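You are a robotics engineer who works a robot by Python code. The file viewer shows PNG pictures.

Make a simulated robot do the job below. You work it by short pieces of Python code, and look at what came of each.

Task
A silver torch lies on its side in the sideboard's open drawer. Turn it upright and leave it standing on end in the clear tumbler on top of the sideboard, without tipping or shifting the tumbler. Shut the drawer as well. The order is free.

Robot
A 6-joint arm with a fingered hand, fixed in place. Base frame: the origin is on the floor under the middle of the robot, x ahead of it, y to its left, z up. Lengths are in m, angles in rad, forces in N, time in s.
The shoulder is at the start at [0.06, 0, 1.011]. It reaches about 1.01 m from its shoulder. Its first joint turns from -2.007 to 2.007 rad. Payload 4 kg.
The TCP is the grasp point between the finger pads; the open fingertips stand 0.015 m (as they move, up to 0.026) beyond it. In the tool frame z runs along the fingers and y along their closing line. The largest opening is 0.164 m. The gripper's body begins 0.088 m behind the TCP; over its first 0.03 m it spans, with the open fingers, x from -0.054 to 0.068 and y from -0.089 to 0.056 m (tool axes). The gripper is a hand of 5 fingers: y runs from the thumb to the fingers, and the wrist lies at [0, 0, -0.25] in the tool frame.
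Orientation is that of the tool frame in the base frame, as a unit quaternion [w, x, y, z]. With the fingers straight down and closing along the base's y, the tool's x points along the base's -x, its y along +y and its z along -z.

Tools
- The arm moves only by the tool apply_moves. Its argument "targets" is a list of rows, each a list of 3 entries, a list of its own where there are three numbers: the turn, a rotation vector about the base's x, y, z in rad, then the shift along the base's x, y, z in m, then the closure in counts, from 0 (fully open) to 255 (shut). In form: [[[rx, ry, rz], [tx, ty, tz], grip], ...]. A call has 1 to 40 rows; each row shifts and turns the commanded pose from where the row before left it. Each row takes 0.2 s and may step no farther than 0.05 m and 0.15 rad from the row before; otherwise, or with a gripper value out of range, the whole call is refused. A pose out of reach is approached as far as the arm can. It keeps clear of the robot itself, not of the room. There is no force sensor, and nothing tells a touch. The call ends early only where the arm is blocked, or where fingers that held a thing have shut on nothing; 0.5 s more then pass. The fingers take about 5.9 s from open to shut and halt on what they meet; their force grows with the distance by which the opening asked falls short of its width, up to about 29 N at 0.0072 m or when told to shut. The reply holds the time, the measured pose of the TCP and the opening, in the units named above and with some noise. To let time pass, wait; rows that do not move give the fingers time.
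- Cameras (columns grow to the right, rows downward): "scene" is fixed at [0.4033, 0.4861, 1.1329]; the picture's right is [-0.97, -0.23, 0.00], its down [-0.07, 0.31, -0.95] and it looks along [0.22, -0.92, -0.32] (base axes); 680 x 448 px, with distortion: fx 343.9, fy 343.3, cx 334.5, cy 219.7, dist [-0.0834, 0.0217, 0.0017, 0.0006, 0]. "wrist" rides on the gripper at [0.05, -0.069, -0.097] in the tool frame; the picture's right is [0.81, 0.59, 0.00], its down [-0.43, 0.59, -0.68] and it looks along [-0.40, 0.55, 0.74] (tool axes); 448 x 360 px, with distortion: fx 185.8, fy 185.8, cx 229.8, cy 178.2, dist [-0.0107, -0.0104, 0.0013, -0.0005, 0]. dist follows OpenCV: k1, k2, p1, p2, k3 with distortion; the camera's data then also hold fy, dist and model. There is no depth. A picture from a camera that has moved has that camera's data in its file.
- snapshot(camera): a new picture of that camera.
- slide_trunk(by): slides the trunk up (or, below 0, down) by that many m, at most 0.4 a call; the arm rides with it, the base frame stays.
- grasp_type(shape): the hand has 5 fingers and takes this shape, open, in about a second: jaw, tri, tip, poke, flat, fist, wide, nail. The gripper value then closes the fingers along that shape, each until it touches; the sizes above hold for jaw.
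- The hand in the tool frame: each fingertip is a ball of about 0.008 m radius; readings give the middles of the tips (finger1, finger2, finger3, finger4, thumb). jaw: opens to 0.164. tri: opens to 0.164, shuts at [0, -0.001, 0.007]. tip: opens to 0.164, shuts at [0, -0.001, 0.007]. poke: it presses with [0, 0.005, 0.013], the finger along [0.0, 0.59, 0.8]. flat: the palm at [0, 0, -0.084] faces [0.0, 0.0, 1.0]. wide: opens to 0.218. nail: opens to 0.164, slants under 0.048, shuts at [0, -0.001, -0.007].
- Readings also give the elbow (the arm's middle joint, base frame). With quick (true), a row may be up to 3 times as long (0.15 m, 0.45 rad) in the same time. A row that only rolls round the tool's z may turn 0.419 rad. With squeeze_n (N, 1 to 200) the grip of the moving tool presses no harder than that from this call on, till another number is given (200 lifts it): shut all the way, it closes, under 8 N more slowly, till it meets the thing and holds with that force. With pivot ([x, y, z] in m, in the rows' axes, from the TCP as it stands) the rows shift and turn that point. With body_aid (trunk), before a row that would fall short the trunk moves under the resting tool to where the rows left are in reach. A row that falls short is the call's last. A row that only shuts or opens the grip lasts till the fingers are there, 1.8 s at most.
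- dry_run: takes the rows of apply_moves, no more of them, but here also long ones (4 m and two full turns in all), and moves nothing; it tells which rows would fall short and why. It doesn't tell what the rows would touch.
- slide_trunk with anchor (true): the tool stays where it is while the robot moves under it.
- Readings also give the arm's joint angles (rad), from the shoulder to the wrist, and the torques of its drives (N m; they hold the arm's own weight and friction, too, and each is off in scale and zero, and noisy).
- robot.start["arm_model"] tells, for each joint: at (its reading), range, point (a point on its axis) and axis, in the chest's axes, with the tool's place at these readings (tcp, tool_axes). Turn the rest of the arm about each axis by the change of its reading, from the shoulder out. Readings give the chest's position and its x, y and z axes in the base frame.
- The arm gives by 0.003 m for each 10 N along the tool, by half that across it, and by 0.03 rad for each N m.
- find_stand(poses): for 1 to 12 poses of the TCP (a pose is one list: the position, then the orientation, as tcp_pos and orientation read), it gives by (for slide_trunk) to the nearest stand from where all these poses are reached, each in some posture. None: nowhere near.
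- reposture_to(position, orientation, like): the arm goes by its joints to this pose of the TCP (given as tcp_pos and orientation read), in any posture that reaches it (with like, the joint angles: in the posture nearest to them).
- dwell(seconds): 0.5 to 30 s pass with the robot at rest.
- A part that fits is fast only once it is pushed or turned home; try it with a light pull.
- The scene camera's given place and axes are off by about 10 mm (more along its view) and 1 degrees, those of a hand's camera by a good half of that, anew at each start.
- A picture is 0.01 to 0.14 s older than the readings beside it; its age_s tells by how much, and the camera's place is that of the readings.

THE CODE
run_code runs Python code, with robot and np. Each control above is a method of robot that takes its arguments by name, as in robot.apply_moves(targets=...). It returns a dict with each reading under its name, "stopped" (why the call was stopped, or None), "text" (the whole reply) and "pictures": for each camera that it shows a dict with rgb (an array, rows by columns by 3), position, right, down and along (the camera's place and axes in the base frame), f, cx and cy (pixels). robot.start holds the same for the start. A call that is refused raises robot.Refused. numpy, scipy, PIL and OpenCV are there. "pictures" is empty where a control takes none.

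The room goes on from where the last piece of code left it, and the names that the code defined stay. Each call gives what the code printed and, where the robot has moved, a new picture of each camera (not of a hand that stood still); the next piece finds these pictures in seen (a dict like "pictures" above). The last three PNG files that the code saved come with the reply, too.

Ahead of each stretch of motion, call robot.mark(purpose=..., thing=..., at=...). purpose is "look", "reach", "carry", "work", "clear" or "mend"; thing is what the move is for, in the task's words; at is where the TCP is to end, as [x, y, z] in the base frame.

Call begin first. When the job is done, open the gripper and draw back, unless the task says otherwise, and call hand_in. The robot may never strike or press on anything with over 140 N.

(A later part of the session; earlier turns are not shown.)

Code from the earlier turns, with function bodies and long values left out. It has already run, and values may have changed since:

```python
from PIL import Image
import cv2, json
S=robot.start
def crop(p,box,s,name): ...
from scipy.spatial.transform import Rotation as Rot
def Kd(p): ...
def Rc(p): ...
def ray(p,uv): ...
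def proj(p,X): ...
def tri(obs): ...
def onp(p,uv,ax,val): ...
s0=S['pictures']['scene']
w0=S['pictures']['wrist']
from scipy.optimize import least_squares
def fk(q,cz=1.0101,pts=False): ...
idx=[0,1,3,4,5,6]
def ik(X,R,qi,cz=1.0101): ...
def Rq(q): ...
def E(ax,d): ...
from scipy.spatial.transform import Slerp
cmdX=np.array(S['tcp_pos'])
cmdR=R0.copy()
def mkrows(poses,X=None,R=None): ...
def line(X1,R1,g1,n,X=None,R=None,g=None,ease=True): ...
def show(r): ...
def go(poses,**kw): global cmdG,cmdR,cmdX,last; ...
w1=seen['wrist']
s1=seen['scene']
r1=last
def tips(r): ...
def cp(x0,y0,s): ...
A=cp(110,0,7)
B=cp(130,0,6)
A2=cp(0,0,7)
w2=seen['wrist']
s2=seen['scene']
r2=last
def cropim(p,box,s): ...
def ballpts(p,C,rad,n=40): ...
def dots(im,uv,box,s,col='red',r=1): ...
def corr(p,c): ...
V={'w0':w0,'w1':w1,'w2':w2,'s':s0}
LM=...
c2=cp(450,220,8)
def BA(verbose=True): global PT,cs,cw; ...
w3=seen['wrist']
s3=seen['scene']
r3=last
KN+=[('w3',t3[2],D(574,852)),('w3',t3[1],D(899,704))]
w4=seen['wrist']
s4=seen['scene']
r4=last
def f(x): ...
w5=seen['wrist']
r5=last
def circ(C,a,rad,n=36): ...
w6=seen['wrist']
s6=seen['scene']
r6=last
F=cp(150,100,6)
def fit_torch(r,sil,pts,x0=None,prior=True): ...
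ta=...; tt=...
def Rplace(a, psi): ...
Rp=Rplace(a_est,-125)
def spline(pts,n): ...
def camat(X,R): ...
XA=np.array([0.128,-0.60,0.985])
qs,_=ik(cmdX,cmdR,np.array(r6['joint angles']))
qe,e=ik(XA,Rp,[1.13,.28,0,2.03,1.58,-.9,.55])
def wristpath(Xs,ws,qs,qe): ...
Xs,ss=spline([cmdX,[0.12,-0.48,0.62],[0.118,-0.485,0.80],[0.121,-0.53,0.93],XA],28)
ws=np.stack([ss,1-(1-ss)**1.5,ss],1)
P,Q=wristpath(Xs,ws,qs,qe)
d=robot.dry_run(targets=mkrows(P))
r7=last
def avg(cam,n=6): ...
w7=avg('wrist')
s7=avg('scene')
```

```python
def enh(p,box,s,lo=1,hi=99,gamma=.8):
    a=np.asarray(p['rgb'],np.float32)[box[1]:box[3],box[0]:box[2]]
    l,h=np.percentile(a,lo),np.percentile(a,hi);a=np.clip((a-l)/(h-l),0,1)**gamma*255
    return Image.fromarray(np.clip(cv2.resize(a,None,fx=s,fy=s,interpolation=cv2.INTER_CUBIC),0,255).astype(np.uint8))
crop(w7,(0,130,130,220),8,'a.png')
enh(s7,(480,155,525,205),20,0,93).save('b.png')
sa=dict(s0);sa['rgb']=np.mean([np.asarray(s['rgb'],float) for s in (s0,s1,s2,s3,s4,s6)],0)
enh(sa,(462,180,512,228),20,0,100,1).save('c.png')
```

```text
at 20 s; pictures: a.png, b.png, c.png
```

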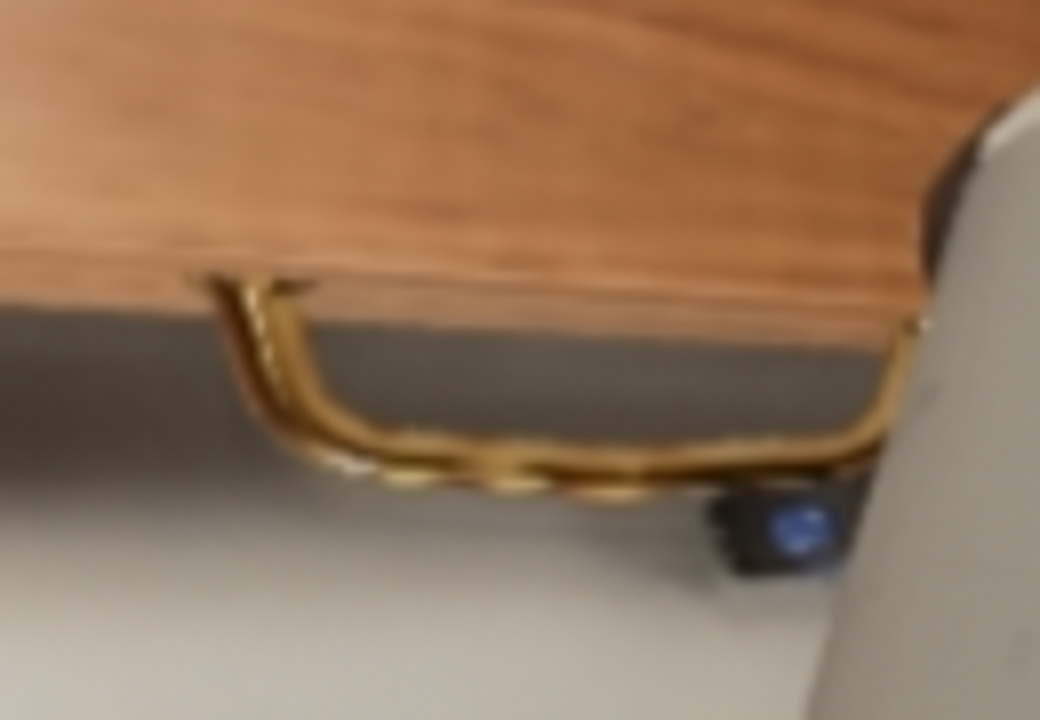

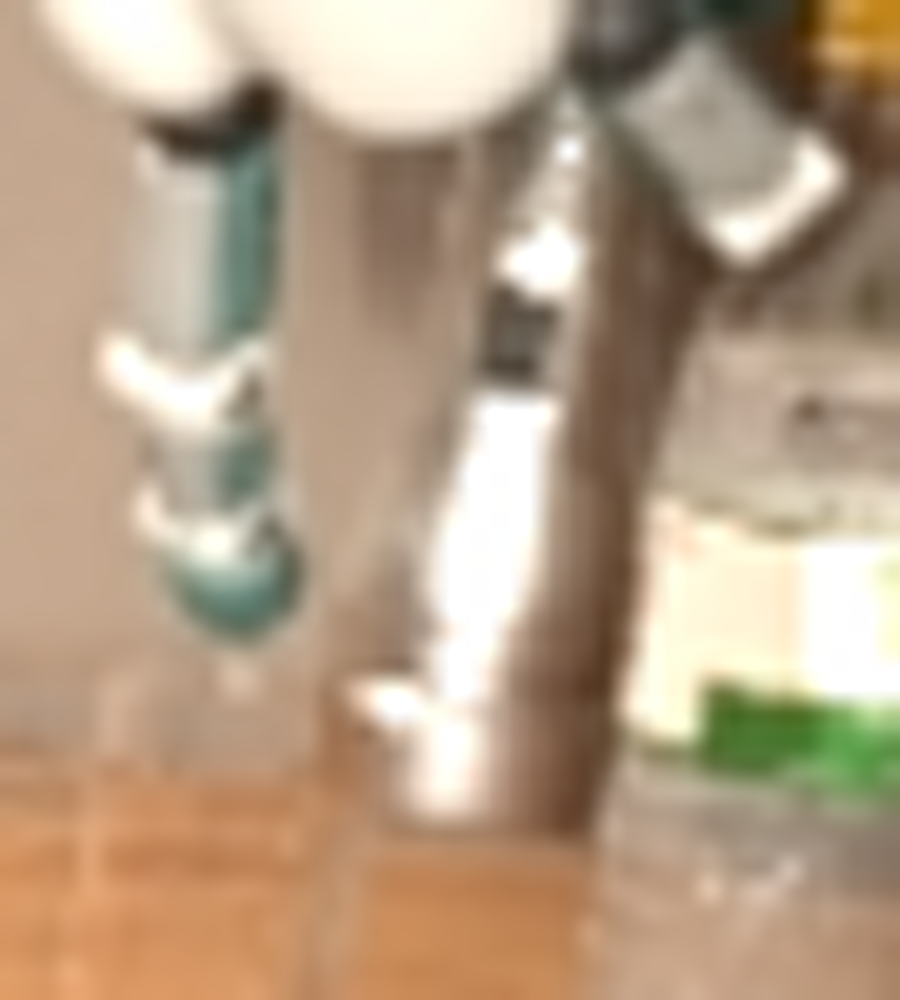

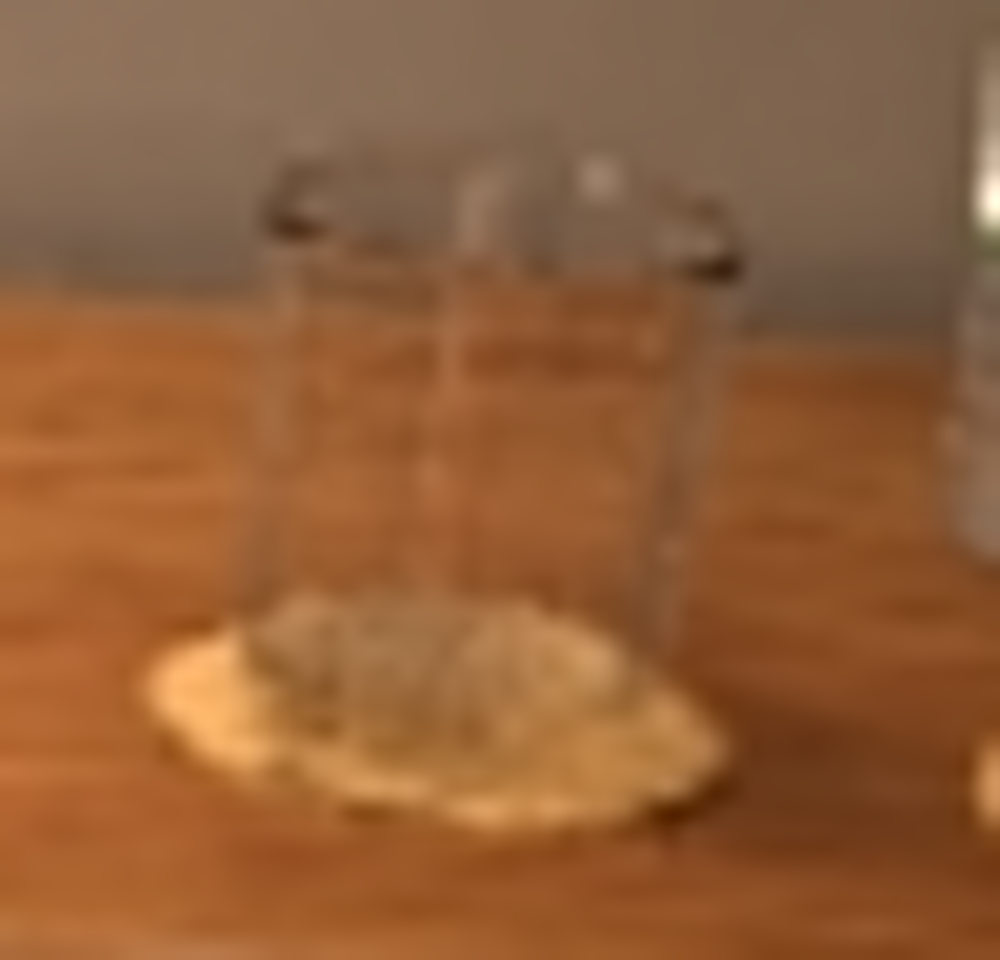

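```python
H=cp(50,15,9);SZ=cp(462,180,20);S9=cp(455,115,9);SB=cp(480,155,20);H2=cp(0,130,8)
V['w7']=w7
LM['hmount']['w7']=H2(252,283)
LM['blue']={'s':c2(405,712),'w0':A(308,162),'w1':B(288,30),'w7':H2(803,525)}
LM.pop('tape',None)
KN.append(('s',tips(r7)[3],SB(238,585)))
CI={'rim':([.147,-.74,.84,.039],[('w7',H(*p)) for p in [(540,118),(440,140),(380,190),(347,300),(375,420),(460,545),(560,632),(680,700),(780,718),(880,700),(940,620),(955,540),(900,360),(800,237),(700,163)]]+[('s',SZ(*p)) for p in [(272,205),(737,250),(598,178),(300,232),(700,272)]]),
'co':([.147,-.74,.75,.05],[('w7',H(*p)) for p in [(103,590),(130,490),(200,413),(285,382),(420,398),(520,432),(620,497),(720,610),(775,790),(742,885),(655,950),(545,966),(408,935),(280,862),(158,737)]]+[('s',SZ(*p)) for p in [(140,690),(730,752),(500,815),(240,762),(400,597),(650,800)]]+[('w0',A2(*p)) for p in [(265,5),(245,65),(195,102),(135,111),(75,95),(25,50)]]),
'co2':([.01,-.72,.75,.05],[('w7',F(*p)) for p in [(47,100),(80,25),(140,7),(220,50),(280,140),(293,200)]]+[('s',S9(*p)) for p in [(502,940),(782,968),(620,906),(720,998),(560,975)]])}
def cdist(cam,c,uv):
    t=np.linspace(0,2*np.pi,181);pp=proj(cam,np.c_[c[0]+c[3]*np.cos(t),c[1]+c[3]*np.sin(t),np.full(181,c[2])])
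    out=[]
    for p in np.atleast_2d(uv):
        i=np.argmin(np.linalg.norm((pp[1:]+pp[:-1])/2-p,axis=1));d=pp[i+1]-pp[i];d/=np.linalg.norm(d);e=p-pp[i];out.append(d[0]*e[1]-d[1]*e[0])
    return np.array(out)
def BA2():
    global cw,cs,PT,CC,CAM
    names=list(LM);X0=[tri([(V[k],uv) for k,uv in LM[n].items()])[0] for n in names]
    wk=[k for k in V if k!='s'];n1=12+6*len(wk);n2=n1+3*len(names)
    def f(x):
        global CAM
        cw,cs=x[:6],x[6:12];dp=x[12:n1].reshape(-1,6);P=x[n1:n2].reshape(-1,3);Cc=x[n2:].reshape(-1,4)
        cam={k:corr(V[k],cw+dp[i]) for i,k in enumerate(wk)};cam['s']=corr(V['s'],cs);CAM=cam
        res=[cw[:3]/.004,cw[3:]/.01,cs[:3]/[.008,.008,.015],cs[3:]/.015,(dp/([.0005]*3+[.0015]*3)).ravel(),[(Cc[1,2]-Cc[2,2])/.001,(Cc[1,3]-Cc[2,3])/.0005]]
        for n,X in zip(names,P):
            for k,uv in LM[n].items(): res.append((proj(cam[k],X)[0]-uv)/.5)
        for k,X,uv in KN: res.append((proj(cam[k],X)[0]-uv)/(.6 if k=='s' else 1.0))
        for c,(n,(_,ob)) in zip(Cc,CI.items()):
            for k in sorted(set(k for k,_ in ob)): res.append(cdist(cam[k],c,[uv for kk,uv in ob if kk==k])/.5)
        return np.concatenate(res)
    s=least_squares(f,np.r_[cw,cs,np.zeros(6*len(wk)),np.ravel(X0),np.ravel([c[0] for c in CI.values()])],loss='soft_l1',x_scale=.01,max_nfev=30)
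    f(s.x);cw,cs=s.x[:6],s.x[6:12];sd=np.sqrt(np.diag(np.linalg.inv(s.jac.T@s.jac)))
    PT=dict(zip(names,s.x[n1:n2].reshape(-1,3)));CC=dict(zip(CI,s.x[n2:].reshape(-1,4)))
    print('cost',s.cost,len(s.fun),'cw',cw,sd[:6],'\ncs',cs)
    for n,d in zip(names,sd[n1:n2].reshape(-1,3)): print(n,PT[n],d)
    for n,d in zip(CI,sd[n2:].reshape(-1,4)): print(n,CC[n],d)
BA2()
W7,SC=CAM['w7'],CAM['s'];c=CC['rim']
def radial(cam,uv):
    o,v=ray(cam,uv);t=(c[:2]-o[:2])@v[:2]/(v[:2]@v[:2]);p=o+t*v;return round(np.linalg.norm(p[:2]-c[:2]),4),round(p[2],4)
print([radial(W7,H(*p)) for p in [(325,300),(290,400),(250,530),(600,858),(680,820),(790,755)]])
print([radial(SC,SZ(*p)) for p in [(262,300),(235,580),(728,330),(680,640),(245,645),(650,690)]])
for z in(.75,.755,.76,.765): print(z,'base',[round(np.linalg.norm(onp(W7,H(*p),2,z)[:2]-c[:2]),4) for p in [(237,610),(265,715),(350,815),(480,878),(560,875)]],'floor',[round(np.linalg.norm(onp(W7,H(*p),2,z)[:2]-c[:2]),4) for p in [(280,560),(330,470),(430,450),(520,475),(600,530)]])
```

```text
cost 39.07071887916178 206 cw [-0.002  -0.0019 -0.0006 -0.0143  0.0032 -0.005 ] [0.0008 0.0007 0.0012 0.0031 0.0031 0.0028] 
cs [ 0.0126 -0.0141 -0.0147 -0.0256 -0.0118  0.0064]
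btn [ 0.1687 -0.5022  0.4412] [0.0019 0.0011 0.0018]
floorc [ 0.3391 -0.3955  0.4084] [0.0031 0.0019 0.0019]
topc [ 0.3695 -0.3823  0.5152] [0.0033 0.0018 0.0023]
topc2 [-0.0555 -0.3776  0.5041] [0.0019 0.0041 0.0157]
frontc [-0.0871 -0.3633  0.5489] [0.0014 0.0043 0.0134]
hmount [ 0.2193 -0.6404  0.6326] [0.0011 0.0016 0.002 ]
hmountR [ 0.0923 -0.6404  0.6316] [0.0013 0.0017 0.0025]
tailc [ 0.0825 -0.5032  0.4216] [0.0012 0.0014 0.0029]
btn2 [ 0.1615 -0.5014  0.4389] [0.0022 0.0013 0.0022]
blue [ 0.0795 -0.5875  0.4683] [0.0011 0.0015 0.0027]
rim [ 0.1488 -0.7471  0.8376  0.0386] [0.0012 0.0021 0.0019 0.0004]
co [ 0.1493 -0.7479  0.745   0.0493] [0.0009 0.0018 0.0016 0.0004]
co2 [ 0.0112 -0.7281  0.745   0.0494] [0.0016 0.0022 0.0018 0.0006]
[(np.float64(0.0384), np.float64(0.8173)), (np.float64(0.0374), np.float64(0.7923)), (np.float64(0.0353), np.float64(0.7539)), (np.float64(0.0299), np.float64(0.7288)), (np.float64(0.0336), np.float64(0.7611)), (np.float64(0.0367), np.float64(0.8017))]
[(np.float64(0.0387), np.float64(0.819)), (np.float64(0.0371), np.float64(0.7668)), (np.float64(0.0384), np.float64(0.8226)), (np.float64(0.0383), np.float64(0.7657)), (np.float64(0.034), np.float64(0.7549)), (np.float64(0.0346), np.float64(0.7558))]
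0.75 base [np.float64(0.0346), np.float64(0.0352), np.float64(0.0358), np.float64(0.0356), np.float64(0.0335)] floor [np.float64(0.0305), np.float64(0.0352), np.float64(0.0375), np.float64(0.0383), np.float64(0.0375)]
0.755 base [np.float64(0.0356), np.float64(0.037), np.float64(0.038), np.float64(0.0376), np.float64(0.035)] floor [np.float64(0.0307), np.float64(0.0337), np.float64(0.0349), np.float64(0.0351), np.float64(0.0341)]
0.76 base [np.float64(0.0367), np.float64(0.0389), np.float64(0.0403), np.float64(0.0396), np.float64(0.0366)] floor [np.float64(0.0312), np.float64(0.0325), np.float64(0.0324), np.float64(0.0319), np.float64(0.0307)]
0.765 base [np.float64(0.0379), np.float64(0.0409), np.float64(0.0425), np.float64(0.0417), np.float64(0.0382)] floor [np.float64(0.0318), np.float64(0.0315), np.float64(0.03), np.float64(0.0288), np.float64(0.0273)]
at 20 s; pictures: none, as the robot has not moved
```

```python
tt,ta,tx=fit_torch(r7,[(W7,F(790,200),'c'),(W7,F(690,226),'c'),(W7,F(620,247),'b'),(W7,F(490,279),'b'),(W7,F(760,517),'c'),(W7,F(720,518),'c'),(W7,F(600,527),'b'),(W7,F(450,540),'b'),(W7,F(310,553),'b')],
 [(W7,F(845,352),0),(SC,SB(457,803),'head')])
for i in range(5):
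    p=np.array(r7['fingertips'][i])-tt;print(i,'along',p@ta,'off',Rq(r7['orientation'])@(p-(p@ta)*ta),np.linalg.norm(np.cross(p,ta)))
for f4 in ([-.1,-.033,-.002],[-.11,-.036,-.008]):
    p=np.array(f4)-tt;print('along',p@ta,'off',Rq(r7['orientation'])@(p-(p@ta)*ta),np.linalg.norm(np.cross(p,ta)))
W0=CAM['w0'];print(onp(W0,A(235,545),2,.428),PT['tailc'])
def overlay_torch(im,cam,r,bx,s):
    Rt=Rq(r['orientation']);Xt=np.array(r['tcp_pos'])
    for d,rad in [(0,tx[5]),(.04,tx[5]),(.08,tx[5]),(.1,tx[5]),(.128,tx[7]),(tx[6],tx[7])]: dots(im,proj(cam,circ(Xt+Rt@(tt+ta*d),Rt@ta,rad)),bx,s)
    for T in tips(r): dots(im,proj(cam,ballpts(cam,T,.008)),bx,s,'yellow')
    dots(im,proj(cam,circ(CC['rim'][:3],[0,0,1],CC['rim'][3],60)),bx,s,'blue');dots(im,proj(cam,circ([*CC['rim'][:2],.756],[0,0,1],.033,60)),bx,s,'cyan')
bx=(465,135,535,225);im=enh(s7,bx,12,0,96);overlay_torch(im,SC,r7,bx,12);im.save('a.png')
bx=(50,15,330,230);im=cropim(w7,bx,4);overlay_torch(im,W7,r7,bx,4);im.save('b.png')
```

```text
tail [ 0.0398 -0.0011 -0.0144] axis [-0.9172 -0.0247  0.3977] phi,yaw [23.442  -1.4132] r,L,rh [0.0142 0.1643 0.021 ] 
res [-0.9 -0.6  0.4  1.5 -0.4 -1.   0.1  0.3  0.8  0.1 -0.6 -0.6  0.9 -0.7 -2.2  0.  -0.3 -1.3 -1.3] 
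world tail [ 0.1295 -0.6042  1.0273] head [ 0.1313 -0.5989  0.8631] axis [ 0.011   0.0326 -0.9994]
0 along -0.04291408486471279 off [ 0.0042 -0.0486 -0.0015] 0.048809803248666656
1 along 0.032499130350864144 off [-0.0196  0.0049 -0.0001] 0.02022771459846566
2 along 0.05385288158465327 off [-0.013   0.0135  0.0003] 0.01874077604266968
3 along 0.1266882313466629 off [0.0395 0.0134 0.0009] 0.041755140843679324
4 along 0.04475423983769523 off [ 0.0147 -0.0116 -0.0002] 0.01876392115371489
along 0.1339108930884805 off [0.0485 0.0205 0.0012] 0.05268871599984501
along 0.14077053012469823 off [0.0562 0.0268 0.0015] 0.06225085070889657
[ 0.2496 -0.5126  0.428 ] [ 0.0825 -0.5032  0.4216]
at 20 s; pictures: a.png, b.png
```

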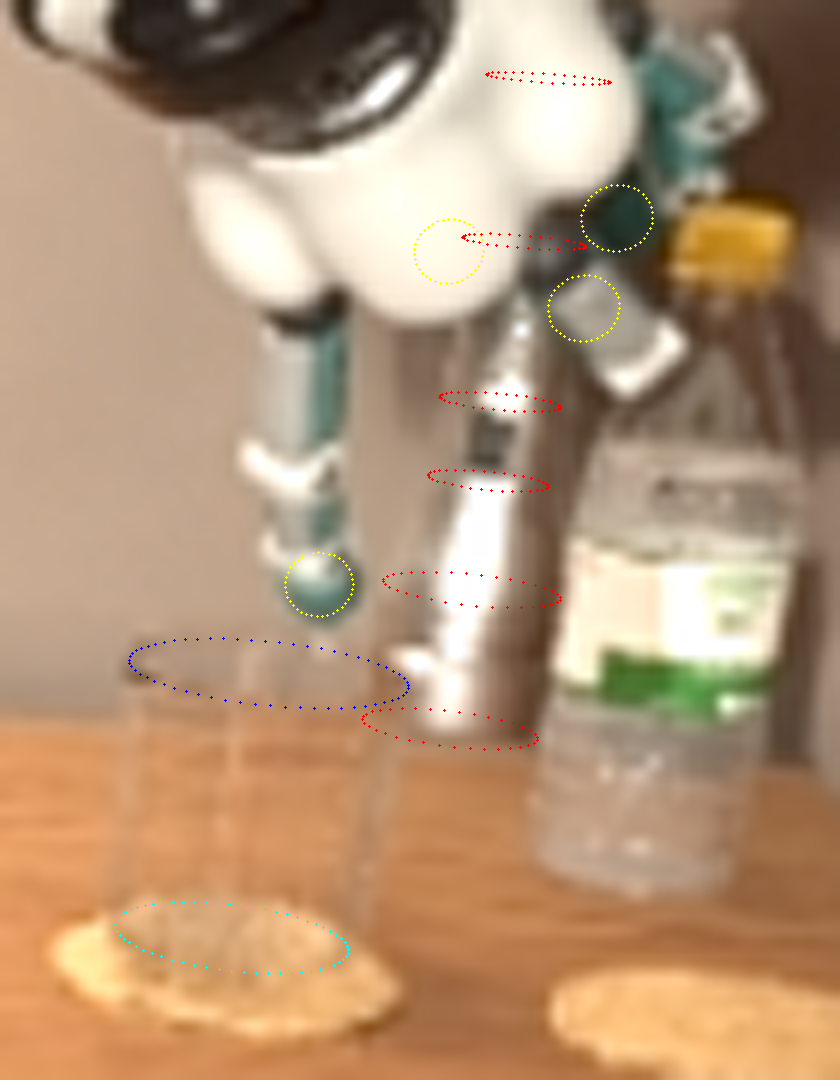

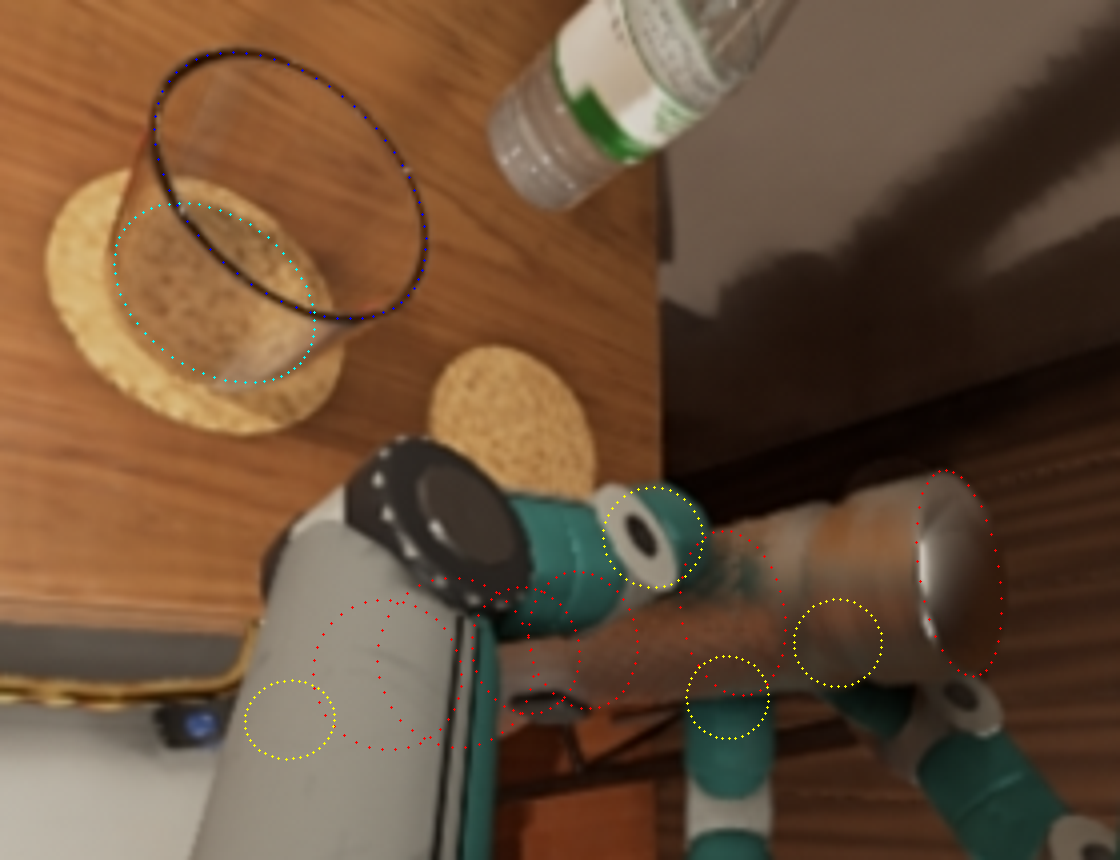

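```python
def cmd_for(r,headw,psi=-125):
    Rt=Rq(r['orientation']);Xt=np.array(r['tcp_pos'])
    Rn=Rplace(ta,psi);Xn=np.array(headw)-Rn@(tt+ta*tx[6])
    return cmdX+(Xn-Xt),Rn@Rt.T@cmdR
X1,R1=cmd_for(r7,[0.151,-0.746,0.852]);print(X1)
Xs,ss=spline([cmdX,(cmdX+X1)/2+[0,0,.007],X1],11)
sl=Slerp([0,1],Rot.from_matrix([cmdR,R1]))
P=[(x,sl(min(1,s_)).as_matrix(),255) for x,s_ in zip(Xs,ss)]
print(robot.dry_run(targets=mkrows(P+line(X1-[0,0,.1],R1,255,4,X1,R1)))['text'])
r=go(P)
```

```text
[ 0.149  -0.7431  0.9738]
every row is in reach
fingertips at the last pose, as now bent (base frame): [[0.155, -0.794, 0.959], [0.131, -0.741, 0.883], [0.138, -0.733, 0.861], [0.19, -0.733, 0.789], [0.166, -0.757, 0.872]]
stopped None
t 22.7
tcp_pos [0.1488, -0.742, 0.9734]
orientation [-0.494, -0.396, 0.734, -0.247]
opening 0.0361
fingertips [[0.0949, -0.0308, 0.003], [0.0123, 0.0167, 0.0047], [-0.0127, 0.0164, 0.0039], [-0.0891, -0.0294, 0.0052], [-0.0003, -0.0209, 0.0045]]
joint angles [1.19, 0.635, 0.0, 1.543, 1.611, -0.88, 0.442]
joint torques [-0.62, -18.61, -0.74, -16.06, -1.16, -0.87, -0.01]
chest position [0.0006, -0.003, 1.0103]
err [-0.0002  0.0011 -0.0004] [-0.0067  0.2005 -0.0269]
at 23 s; pictures: scene, wrist
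```

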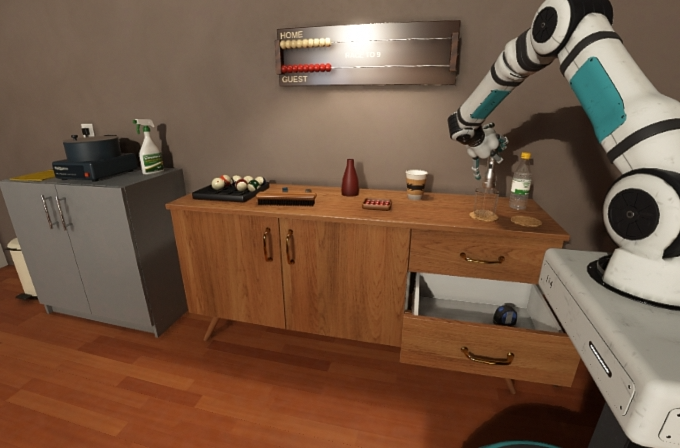

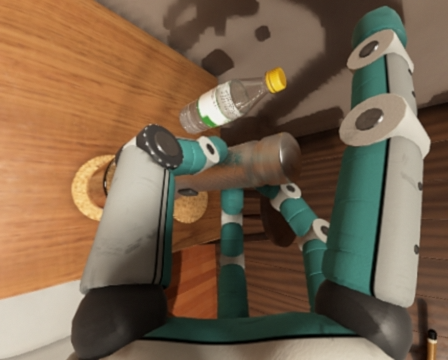

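```python
def check():
    global wl,sl_,WL
    wl=avg('wrist',5);sl_=avg('scene',5);WL=corr(wl,cw);r=last
    bx=(455,145,520,230);im=enh(sl_,bx,10,0,98);im2=im.copy();overlay_torch(im,SC,r,bx,10)
    W=Image.new('RGB',(1300,850));W.paste(im2,(0,0));W.paste(im,(650,0));W.save('a.png')
    bx=(60,110,320,250);im=cropim(wl,bx,4);im2=im.copy();overlay_torch(im,WL,r,bx,4);dots(im,proj(WL,circ(CC['co'][:3],[0,0,1],CC['co'][3],60)),bx,4,'green');dots(im,proj(WL,circ(CC['co2'][:3],[0,0,1],CC['co2'][3],60)),bx,4,'green')
    W=Image.new('RGB',(1040,1120));W.paste(im2,(0,0));W.paste(im,(0,560));W.save('b.png')
    crop(wl,(150,100,330,230),6,'c.png')
    Rt=Rq(r['orientation']);Xt=np.array(r['tcp_pos']);print('head',Xt+Rt@(tt+ta*tx[6]),'axis',Rt@ta,'f4',tips(r)[3],np.linalg.norm(tips(r)[3][:2]-CC['rim'][:2]))
check();w8,s8,r8=wl,sl_,last
```

```text
head [ 0.1481 -0.7459  0.8513] axis [-0.0078 -0.0044 -1.    ] f4 [ 0.188  -0.7325  0.8885] 0.041809014075418066
at 23 s; pictures: a.png, b.png, c.png
```

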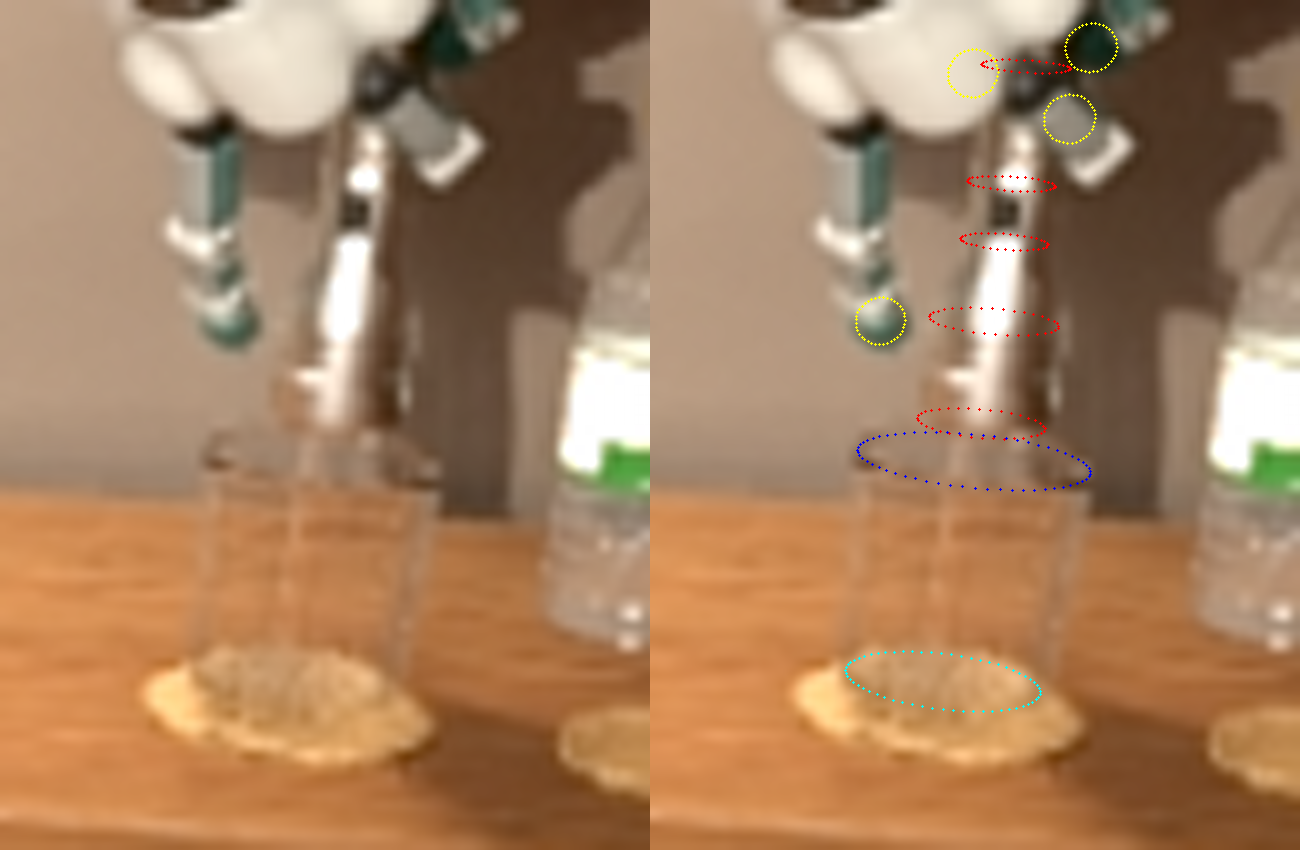

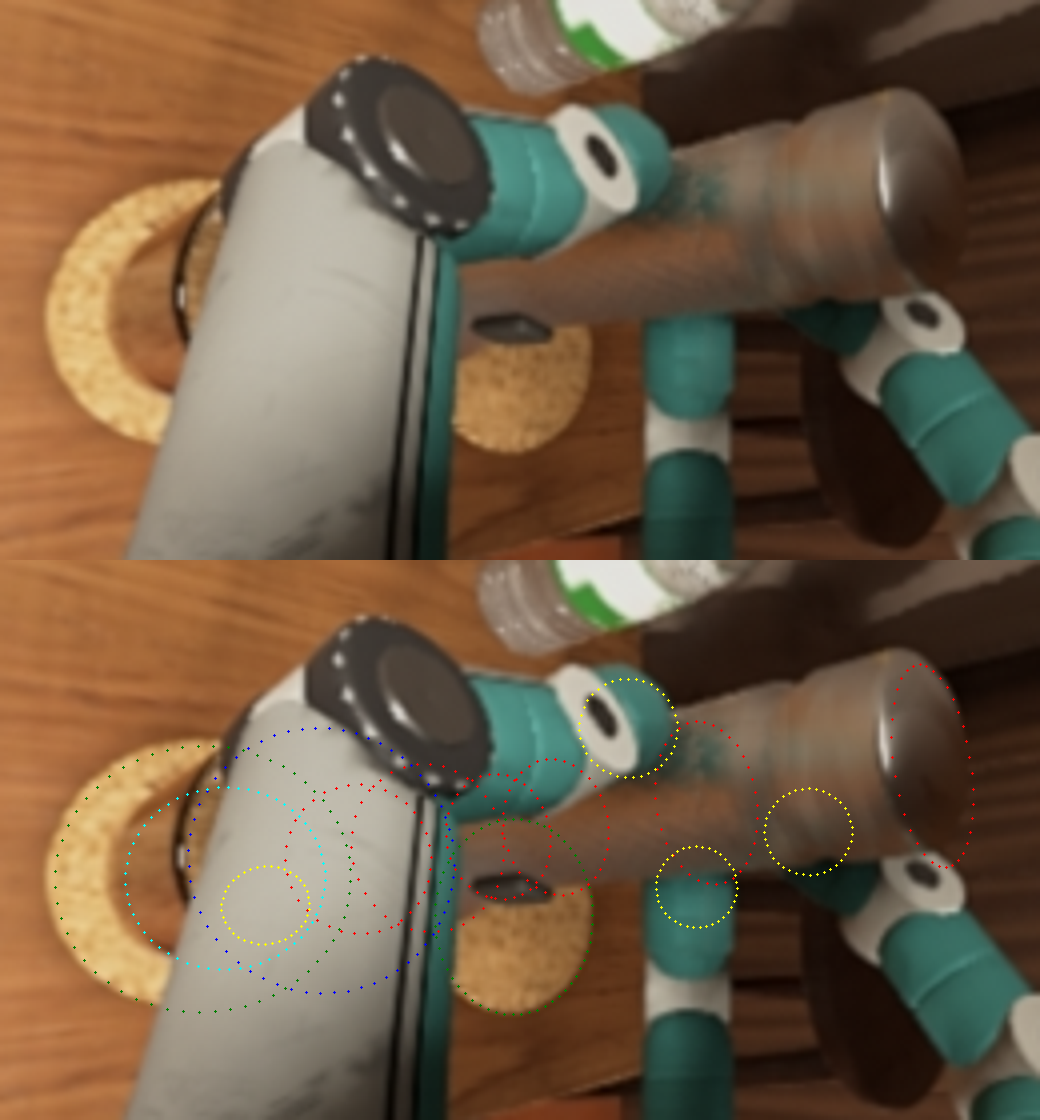

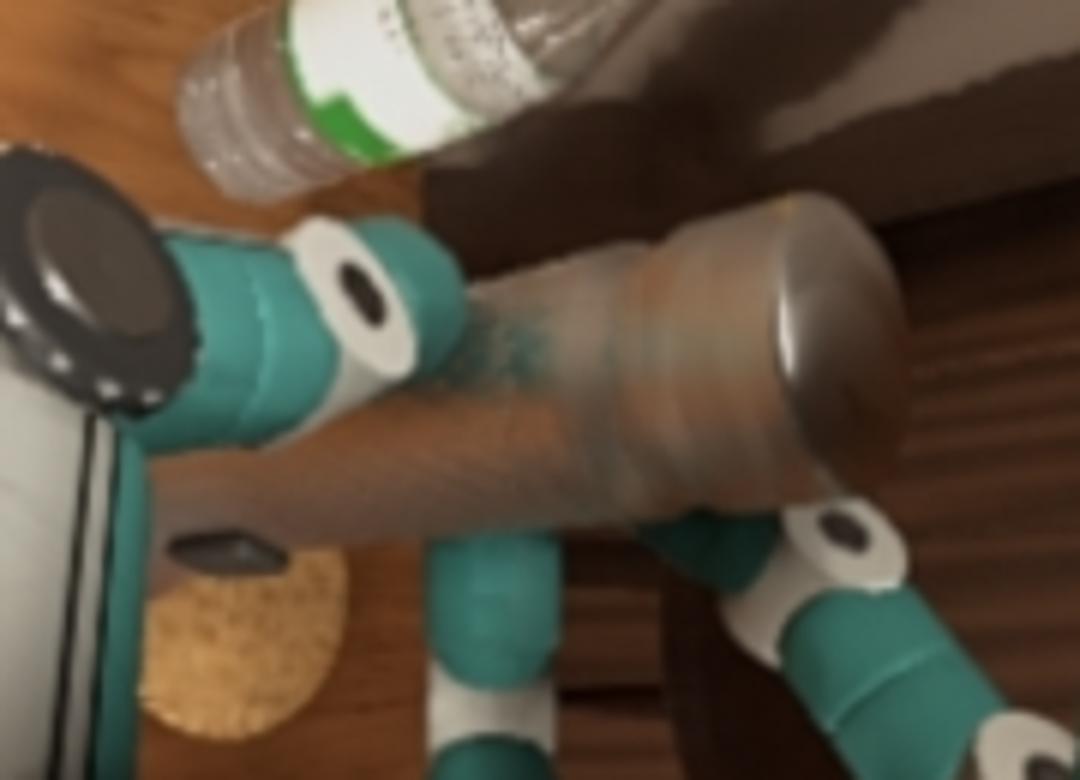

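```python
for w,r in [(w0,S),(w1,r1),(w2,r2),(w3,r3),(w4,r4),(w5,r5),(w6,r6),(w7,r7),(w8,r8),(seen['wrist'],r8),(W7,r7),(WL,r8),(CAM['w3'],r3)]:
    Rt=Rq(r['orientation']);print(Rt.T@(w['position']-r['tcp_pos']),Rt.T@w['along'],Rt.T@w['right'])
print([robot.snapshot(camera='wrist')['pictures']['wrist']['position'] for _ in range(3)])
crop(w8,(65,145,125,230),12,'a.png')
W=Image.new('RGB',(1000,1000));W.paste(cropim(w8,(245,55,305,105),8),(0,0));W.paste(cropim(s8,(515,145,540,170),16),(500,0));W.paste(cropim(w7,(225,0,285,50),8),(0,500));W.save('b.png')
```

```text
[ 0.0501 -0.0699 -0.0958] [-0.3979  0.5481  0.7356] [0.8096 0.5869 0.0006]
[ 0.0518 -0.072  -0.097 ] [-0.3992  0.5477  0.7352] [0.8083 0.5887 0.0003]
[ 0.0502 -0.0693 -0.0962] [-0.3986  0.5475  0.7357] [ 0.8077  0.5897 -0.0013]
[ 0.05   -0.0702 -0.0971] [-0.3971  0.5489  0.7356] [ 0.8093  0.5873 -0.0013]
[ 0.0503 -0.0702 -0.098 ] [-0.3965  0.5487  0.7361] [ 0.8101  0.5863 -0.0006]
[ 0.0513 -0.0704 -0.0964] [-0.3966  0.5463  0.7378] [ 0.8092  0.5877 -0.0002]
[ 0.0512 -0.0708 -0.0962] [-0.3986  0.5503  0.7338] [ 0.809   0.5879 -0.0014]
[ 0.0495 -0.0677 -0.0966] [-0.3969  0.5461  0.7377] [0.8091 0.5876 0.0002]
[ 0.0488 -0.0708 -0.0968] [-0.3979  0.5463  0.7371] [0.8097 0.5869 0.0022]
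[ 0.0488 -0.0708 -0.0968] [-0.3979  0.5463  0.7371] [0.8097 0.5869 0.0022]
[ 0.0487 -0.0702 -0.0959] [-0.4005  0.5568  0.7277] [0.8126 0.5828 0.0013]
[ 0.0482 -0.0734 -0.096 ] [-0.4014  0.5567  0.7273] [0.8131 0.5821 0.0032]
[ 0.0496 -0.073  -0.0961] [-0.3999  0.5589  0.7264] [ 0.813   0.5823 -0.0004]
[array([ 0.2487, -0.7255,  1.0541]), array([ 0.2487, -0.7255,  1.0541]), array([ 0.2487, -0.7255,  1.0541])]
at 23 s; pictures: a.png, b.png
```

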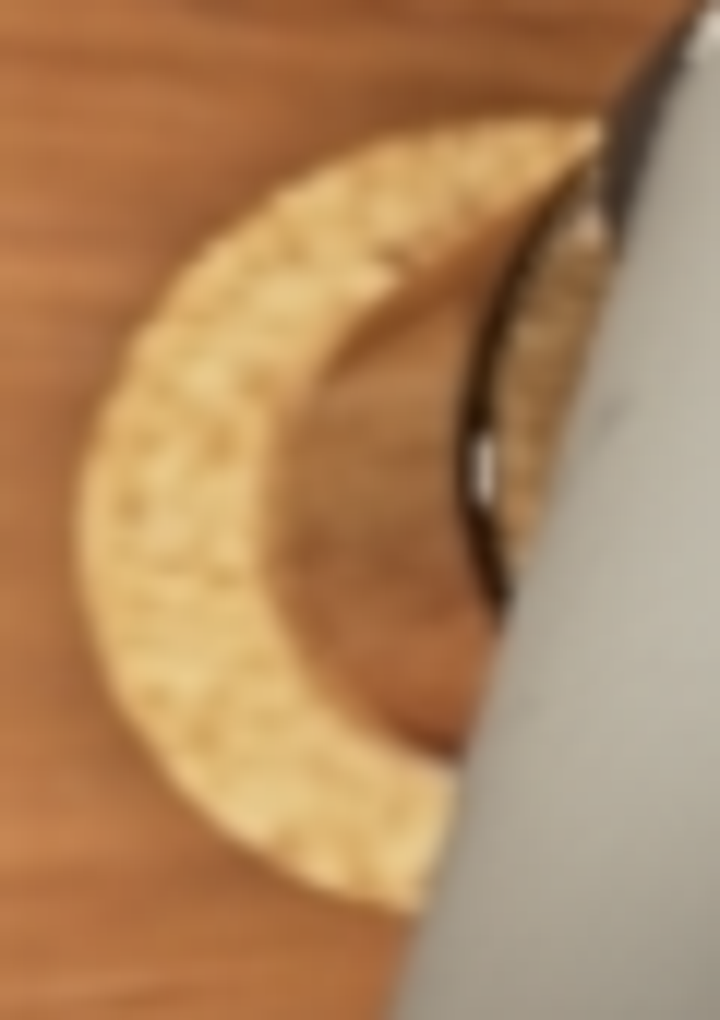

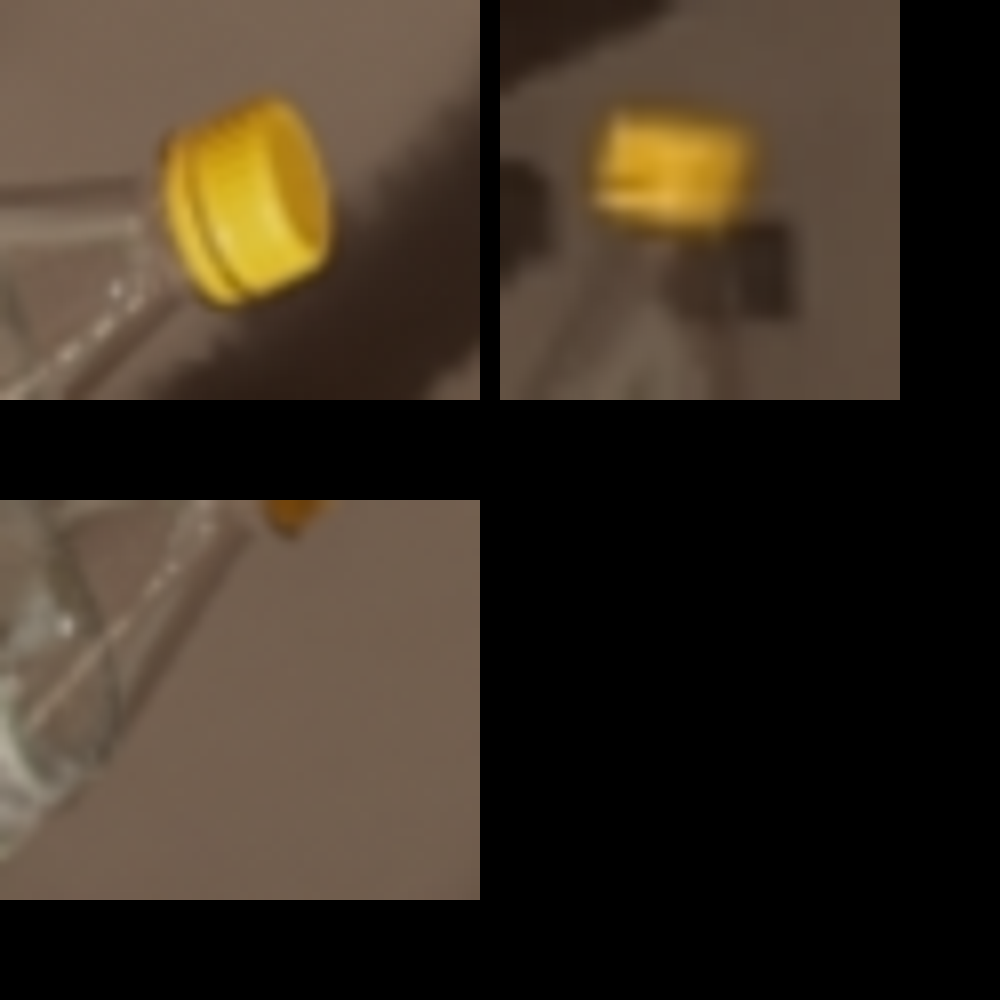

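```python
prs=[(w0,S),(w1,r1),(w2,r2),(w3,r3),(w4,r4),(w5,r5),(w6,r6),(w7,r7),(w8,r8)]
MP=np.mean([Rq(r['orientation']).T@(w['position']-r['tcp_pos']) for w,r in prs],0)
MR=np.mean([Rq(r['orientation']).T@Rc(w) for w,r in prs],0);U,_,Vt=np.linalg.svd(MR);MR=U@Vt
def rig(w,r,mix=0.):
    p=dict(w);Rt=Rq(r['orientation']);p['position']=(1-mix)*(np.array(r['tcp_pos'])+Rt@MP)+mix*w['position']
    p['right'],p['down'],p['along']=((1-mix)*Rt@MR+mix*Rc(w)).T;return p
for k,(w,r) in zip(['w0','w1','w2','w3','w4',None,None,'w7','w8'],prs):
    if k: V[k]=rig(w,r,.3)
J=cp(65,145,12)
CI['rim'][1].extend([('w8',J(*p)) for p in [(590,160),(520,255),(482,380),(478,500),(497,600)]])
CI['co'][1].extend([('w8',J(*p)) for p in [(540,118),(400,135),(270,210),(150,340),(88,520),(125,700),(240,835),(390,905)]])
CI['co2'][1].extend([('w8',F(*p)) for p in [(347,570),(335,660),(290,717),(220,741),(160,725)]])
LM['cap']={'w8':cp(245,55,8)(300,180),'s':cp(515,145,16)(682-500,120)}
KN.append(('s',tips(r8)[3],cp(455,145,10)(231,324)))
BA2();SC=CAM['s']
W8=corr(rig(w8,r8),cw);SS=cp(455,145,10)
tt,ta,tx=fit_torch(r8,[(W8,F(790,195),'c'),(W8,F(690,222),'c'),(W8,F(620,243),'b'),(W8,F(490,279),'b'),(W8,F(760,512),'c'),(W8,F(720,513),'c'),(W8,F(600,524),'b'),(W8,F(450,537),'b'),(W8,F(310,549),'b')],
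 [(W8,F(843,345),0),(SC,SS(334,420),'head')])
print(CAM['w8']['position']-W8['position'])
```

```text
cost 47.026835441609386 236 cw [-0.0021 -0.0016 -0.0011 -0.0134  0.0034 -0.0061] [0.0008 0.0007 0.001  0.003  0.0029 0.0023] 
cs [ 0.0149 -0.0144 -0.0163 -0.0262 -0.0145  0.0062]
btn [ 0.1689 -0.5025  0.4407] [0.0018 0.001  0.0017]
floorc [ 0.3397 -0.3955  0.4078] [0.0031 0.0019 0.002 ]
topc [ 0.369  -0.3823  0.5156] [0.0034 0.0017 0.0023]
topc2 [-0.0556 -0.3777  0.5029] [0.0019 0.0041 0.0161]
frontc [-0.0872 -0.3632  0.5475] [0.0014 0.0045 0.0142]
hmount [ 0.2205 -0.6407  0.6319] [0.001  0.0012 0.0017]
hmountR [ 0.0928 -0.6412  0.631 ] [0.0013 0.0014 0.0022]
tailc [ 0.0823 -0.5037  0.4216] [0.0011 0.0013 0.0028]
btn2 [ 0.1617 -0.5017  0.4385] [0.0021 0.0012 0.0021]
blue [ 0.08   -0.588   0.4675] [0.0011 0.0013 0.0023]
cap [ 0.0006 -0.8971  0.956 ] [0.0029 0.0026 0.0015]
rim [ 0.1496 -0.7496  0.836   0.039 ] [0.0009 0.0011 0.0013 0.0003]
co [ 0.1502 -0.7493  0.7447  0.0495] [0.0008 0.0011 0.0012 0.0003]
co2 [ 0.0119 -0.7284  0.7448  0.05  ] [0.0013 0.0013 0.0013 0.0005]
tail [ 0.0406 -0.0018 -0.0119] axis [-0.9197 -0.0244  0.3918] phi,yaw [23.0738 -1.3967] r,L,rh [0.0145 0.1656 0.021 ] 
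res [-0.6 -0.4  0.6  0.8 -0.1 -0.8  0.6  0.4  0.1  0.2 -0.1 -0.1  1.  -0.  -1.9  0.  -0.8 -0.3 -1.9] 
world tail [ 0.1485 -0.7477  1.0154] head [ 0.1478 -0.7476  0.8498] axis [-0.0044  0.0011 -1.    ]
[ 0.0001  0.0002 -0.0005]
at 23 s; pictures: none, as the robot has not moved
```

```python
r=go(line(cmdX+[0.003,-0.001,-0.026],cmdR,255,7),squeeze_n=9)
check()
```

```text
stopped None
t 24.5
tcp_pos [0.1536, -0.7447, 0.9477]
orientation [-0.494, -0.397, 0.733, -0.247]
opening 0.0358
fingertips [[0.0949, -0.0308, 0.003], [0.0144, 0.0172, 0.0052], [-0.0145, 0.0177, 0.0052], [-0.0891, -0.0294, 0.0052], [-0.0003, -0.0209, 0.0045]]
joint angles [1.185, 0.681, 0.0, 1.541, 1.578, -0.881, 0.499]
joint torques [-0.2, -18.94, -0.75, -15.98, -1.02, -0.93, -0.12]
chest position [0.0006, -0.0029, 1.0103]
err [ 0.0016 -0.0006 -0.0001] [0.0213 0.2854 0.1026]
head [ 0.1524 -0.7502  0.8241] axis [-0.0059  0.0016 -1.    ] f4 [ 0.1927 -0.7351  0.8628] 0.04549084327994517
at 24 s; pictures: scene, wrist, a.png, b.png, c.png
```

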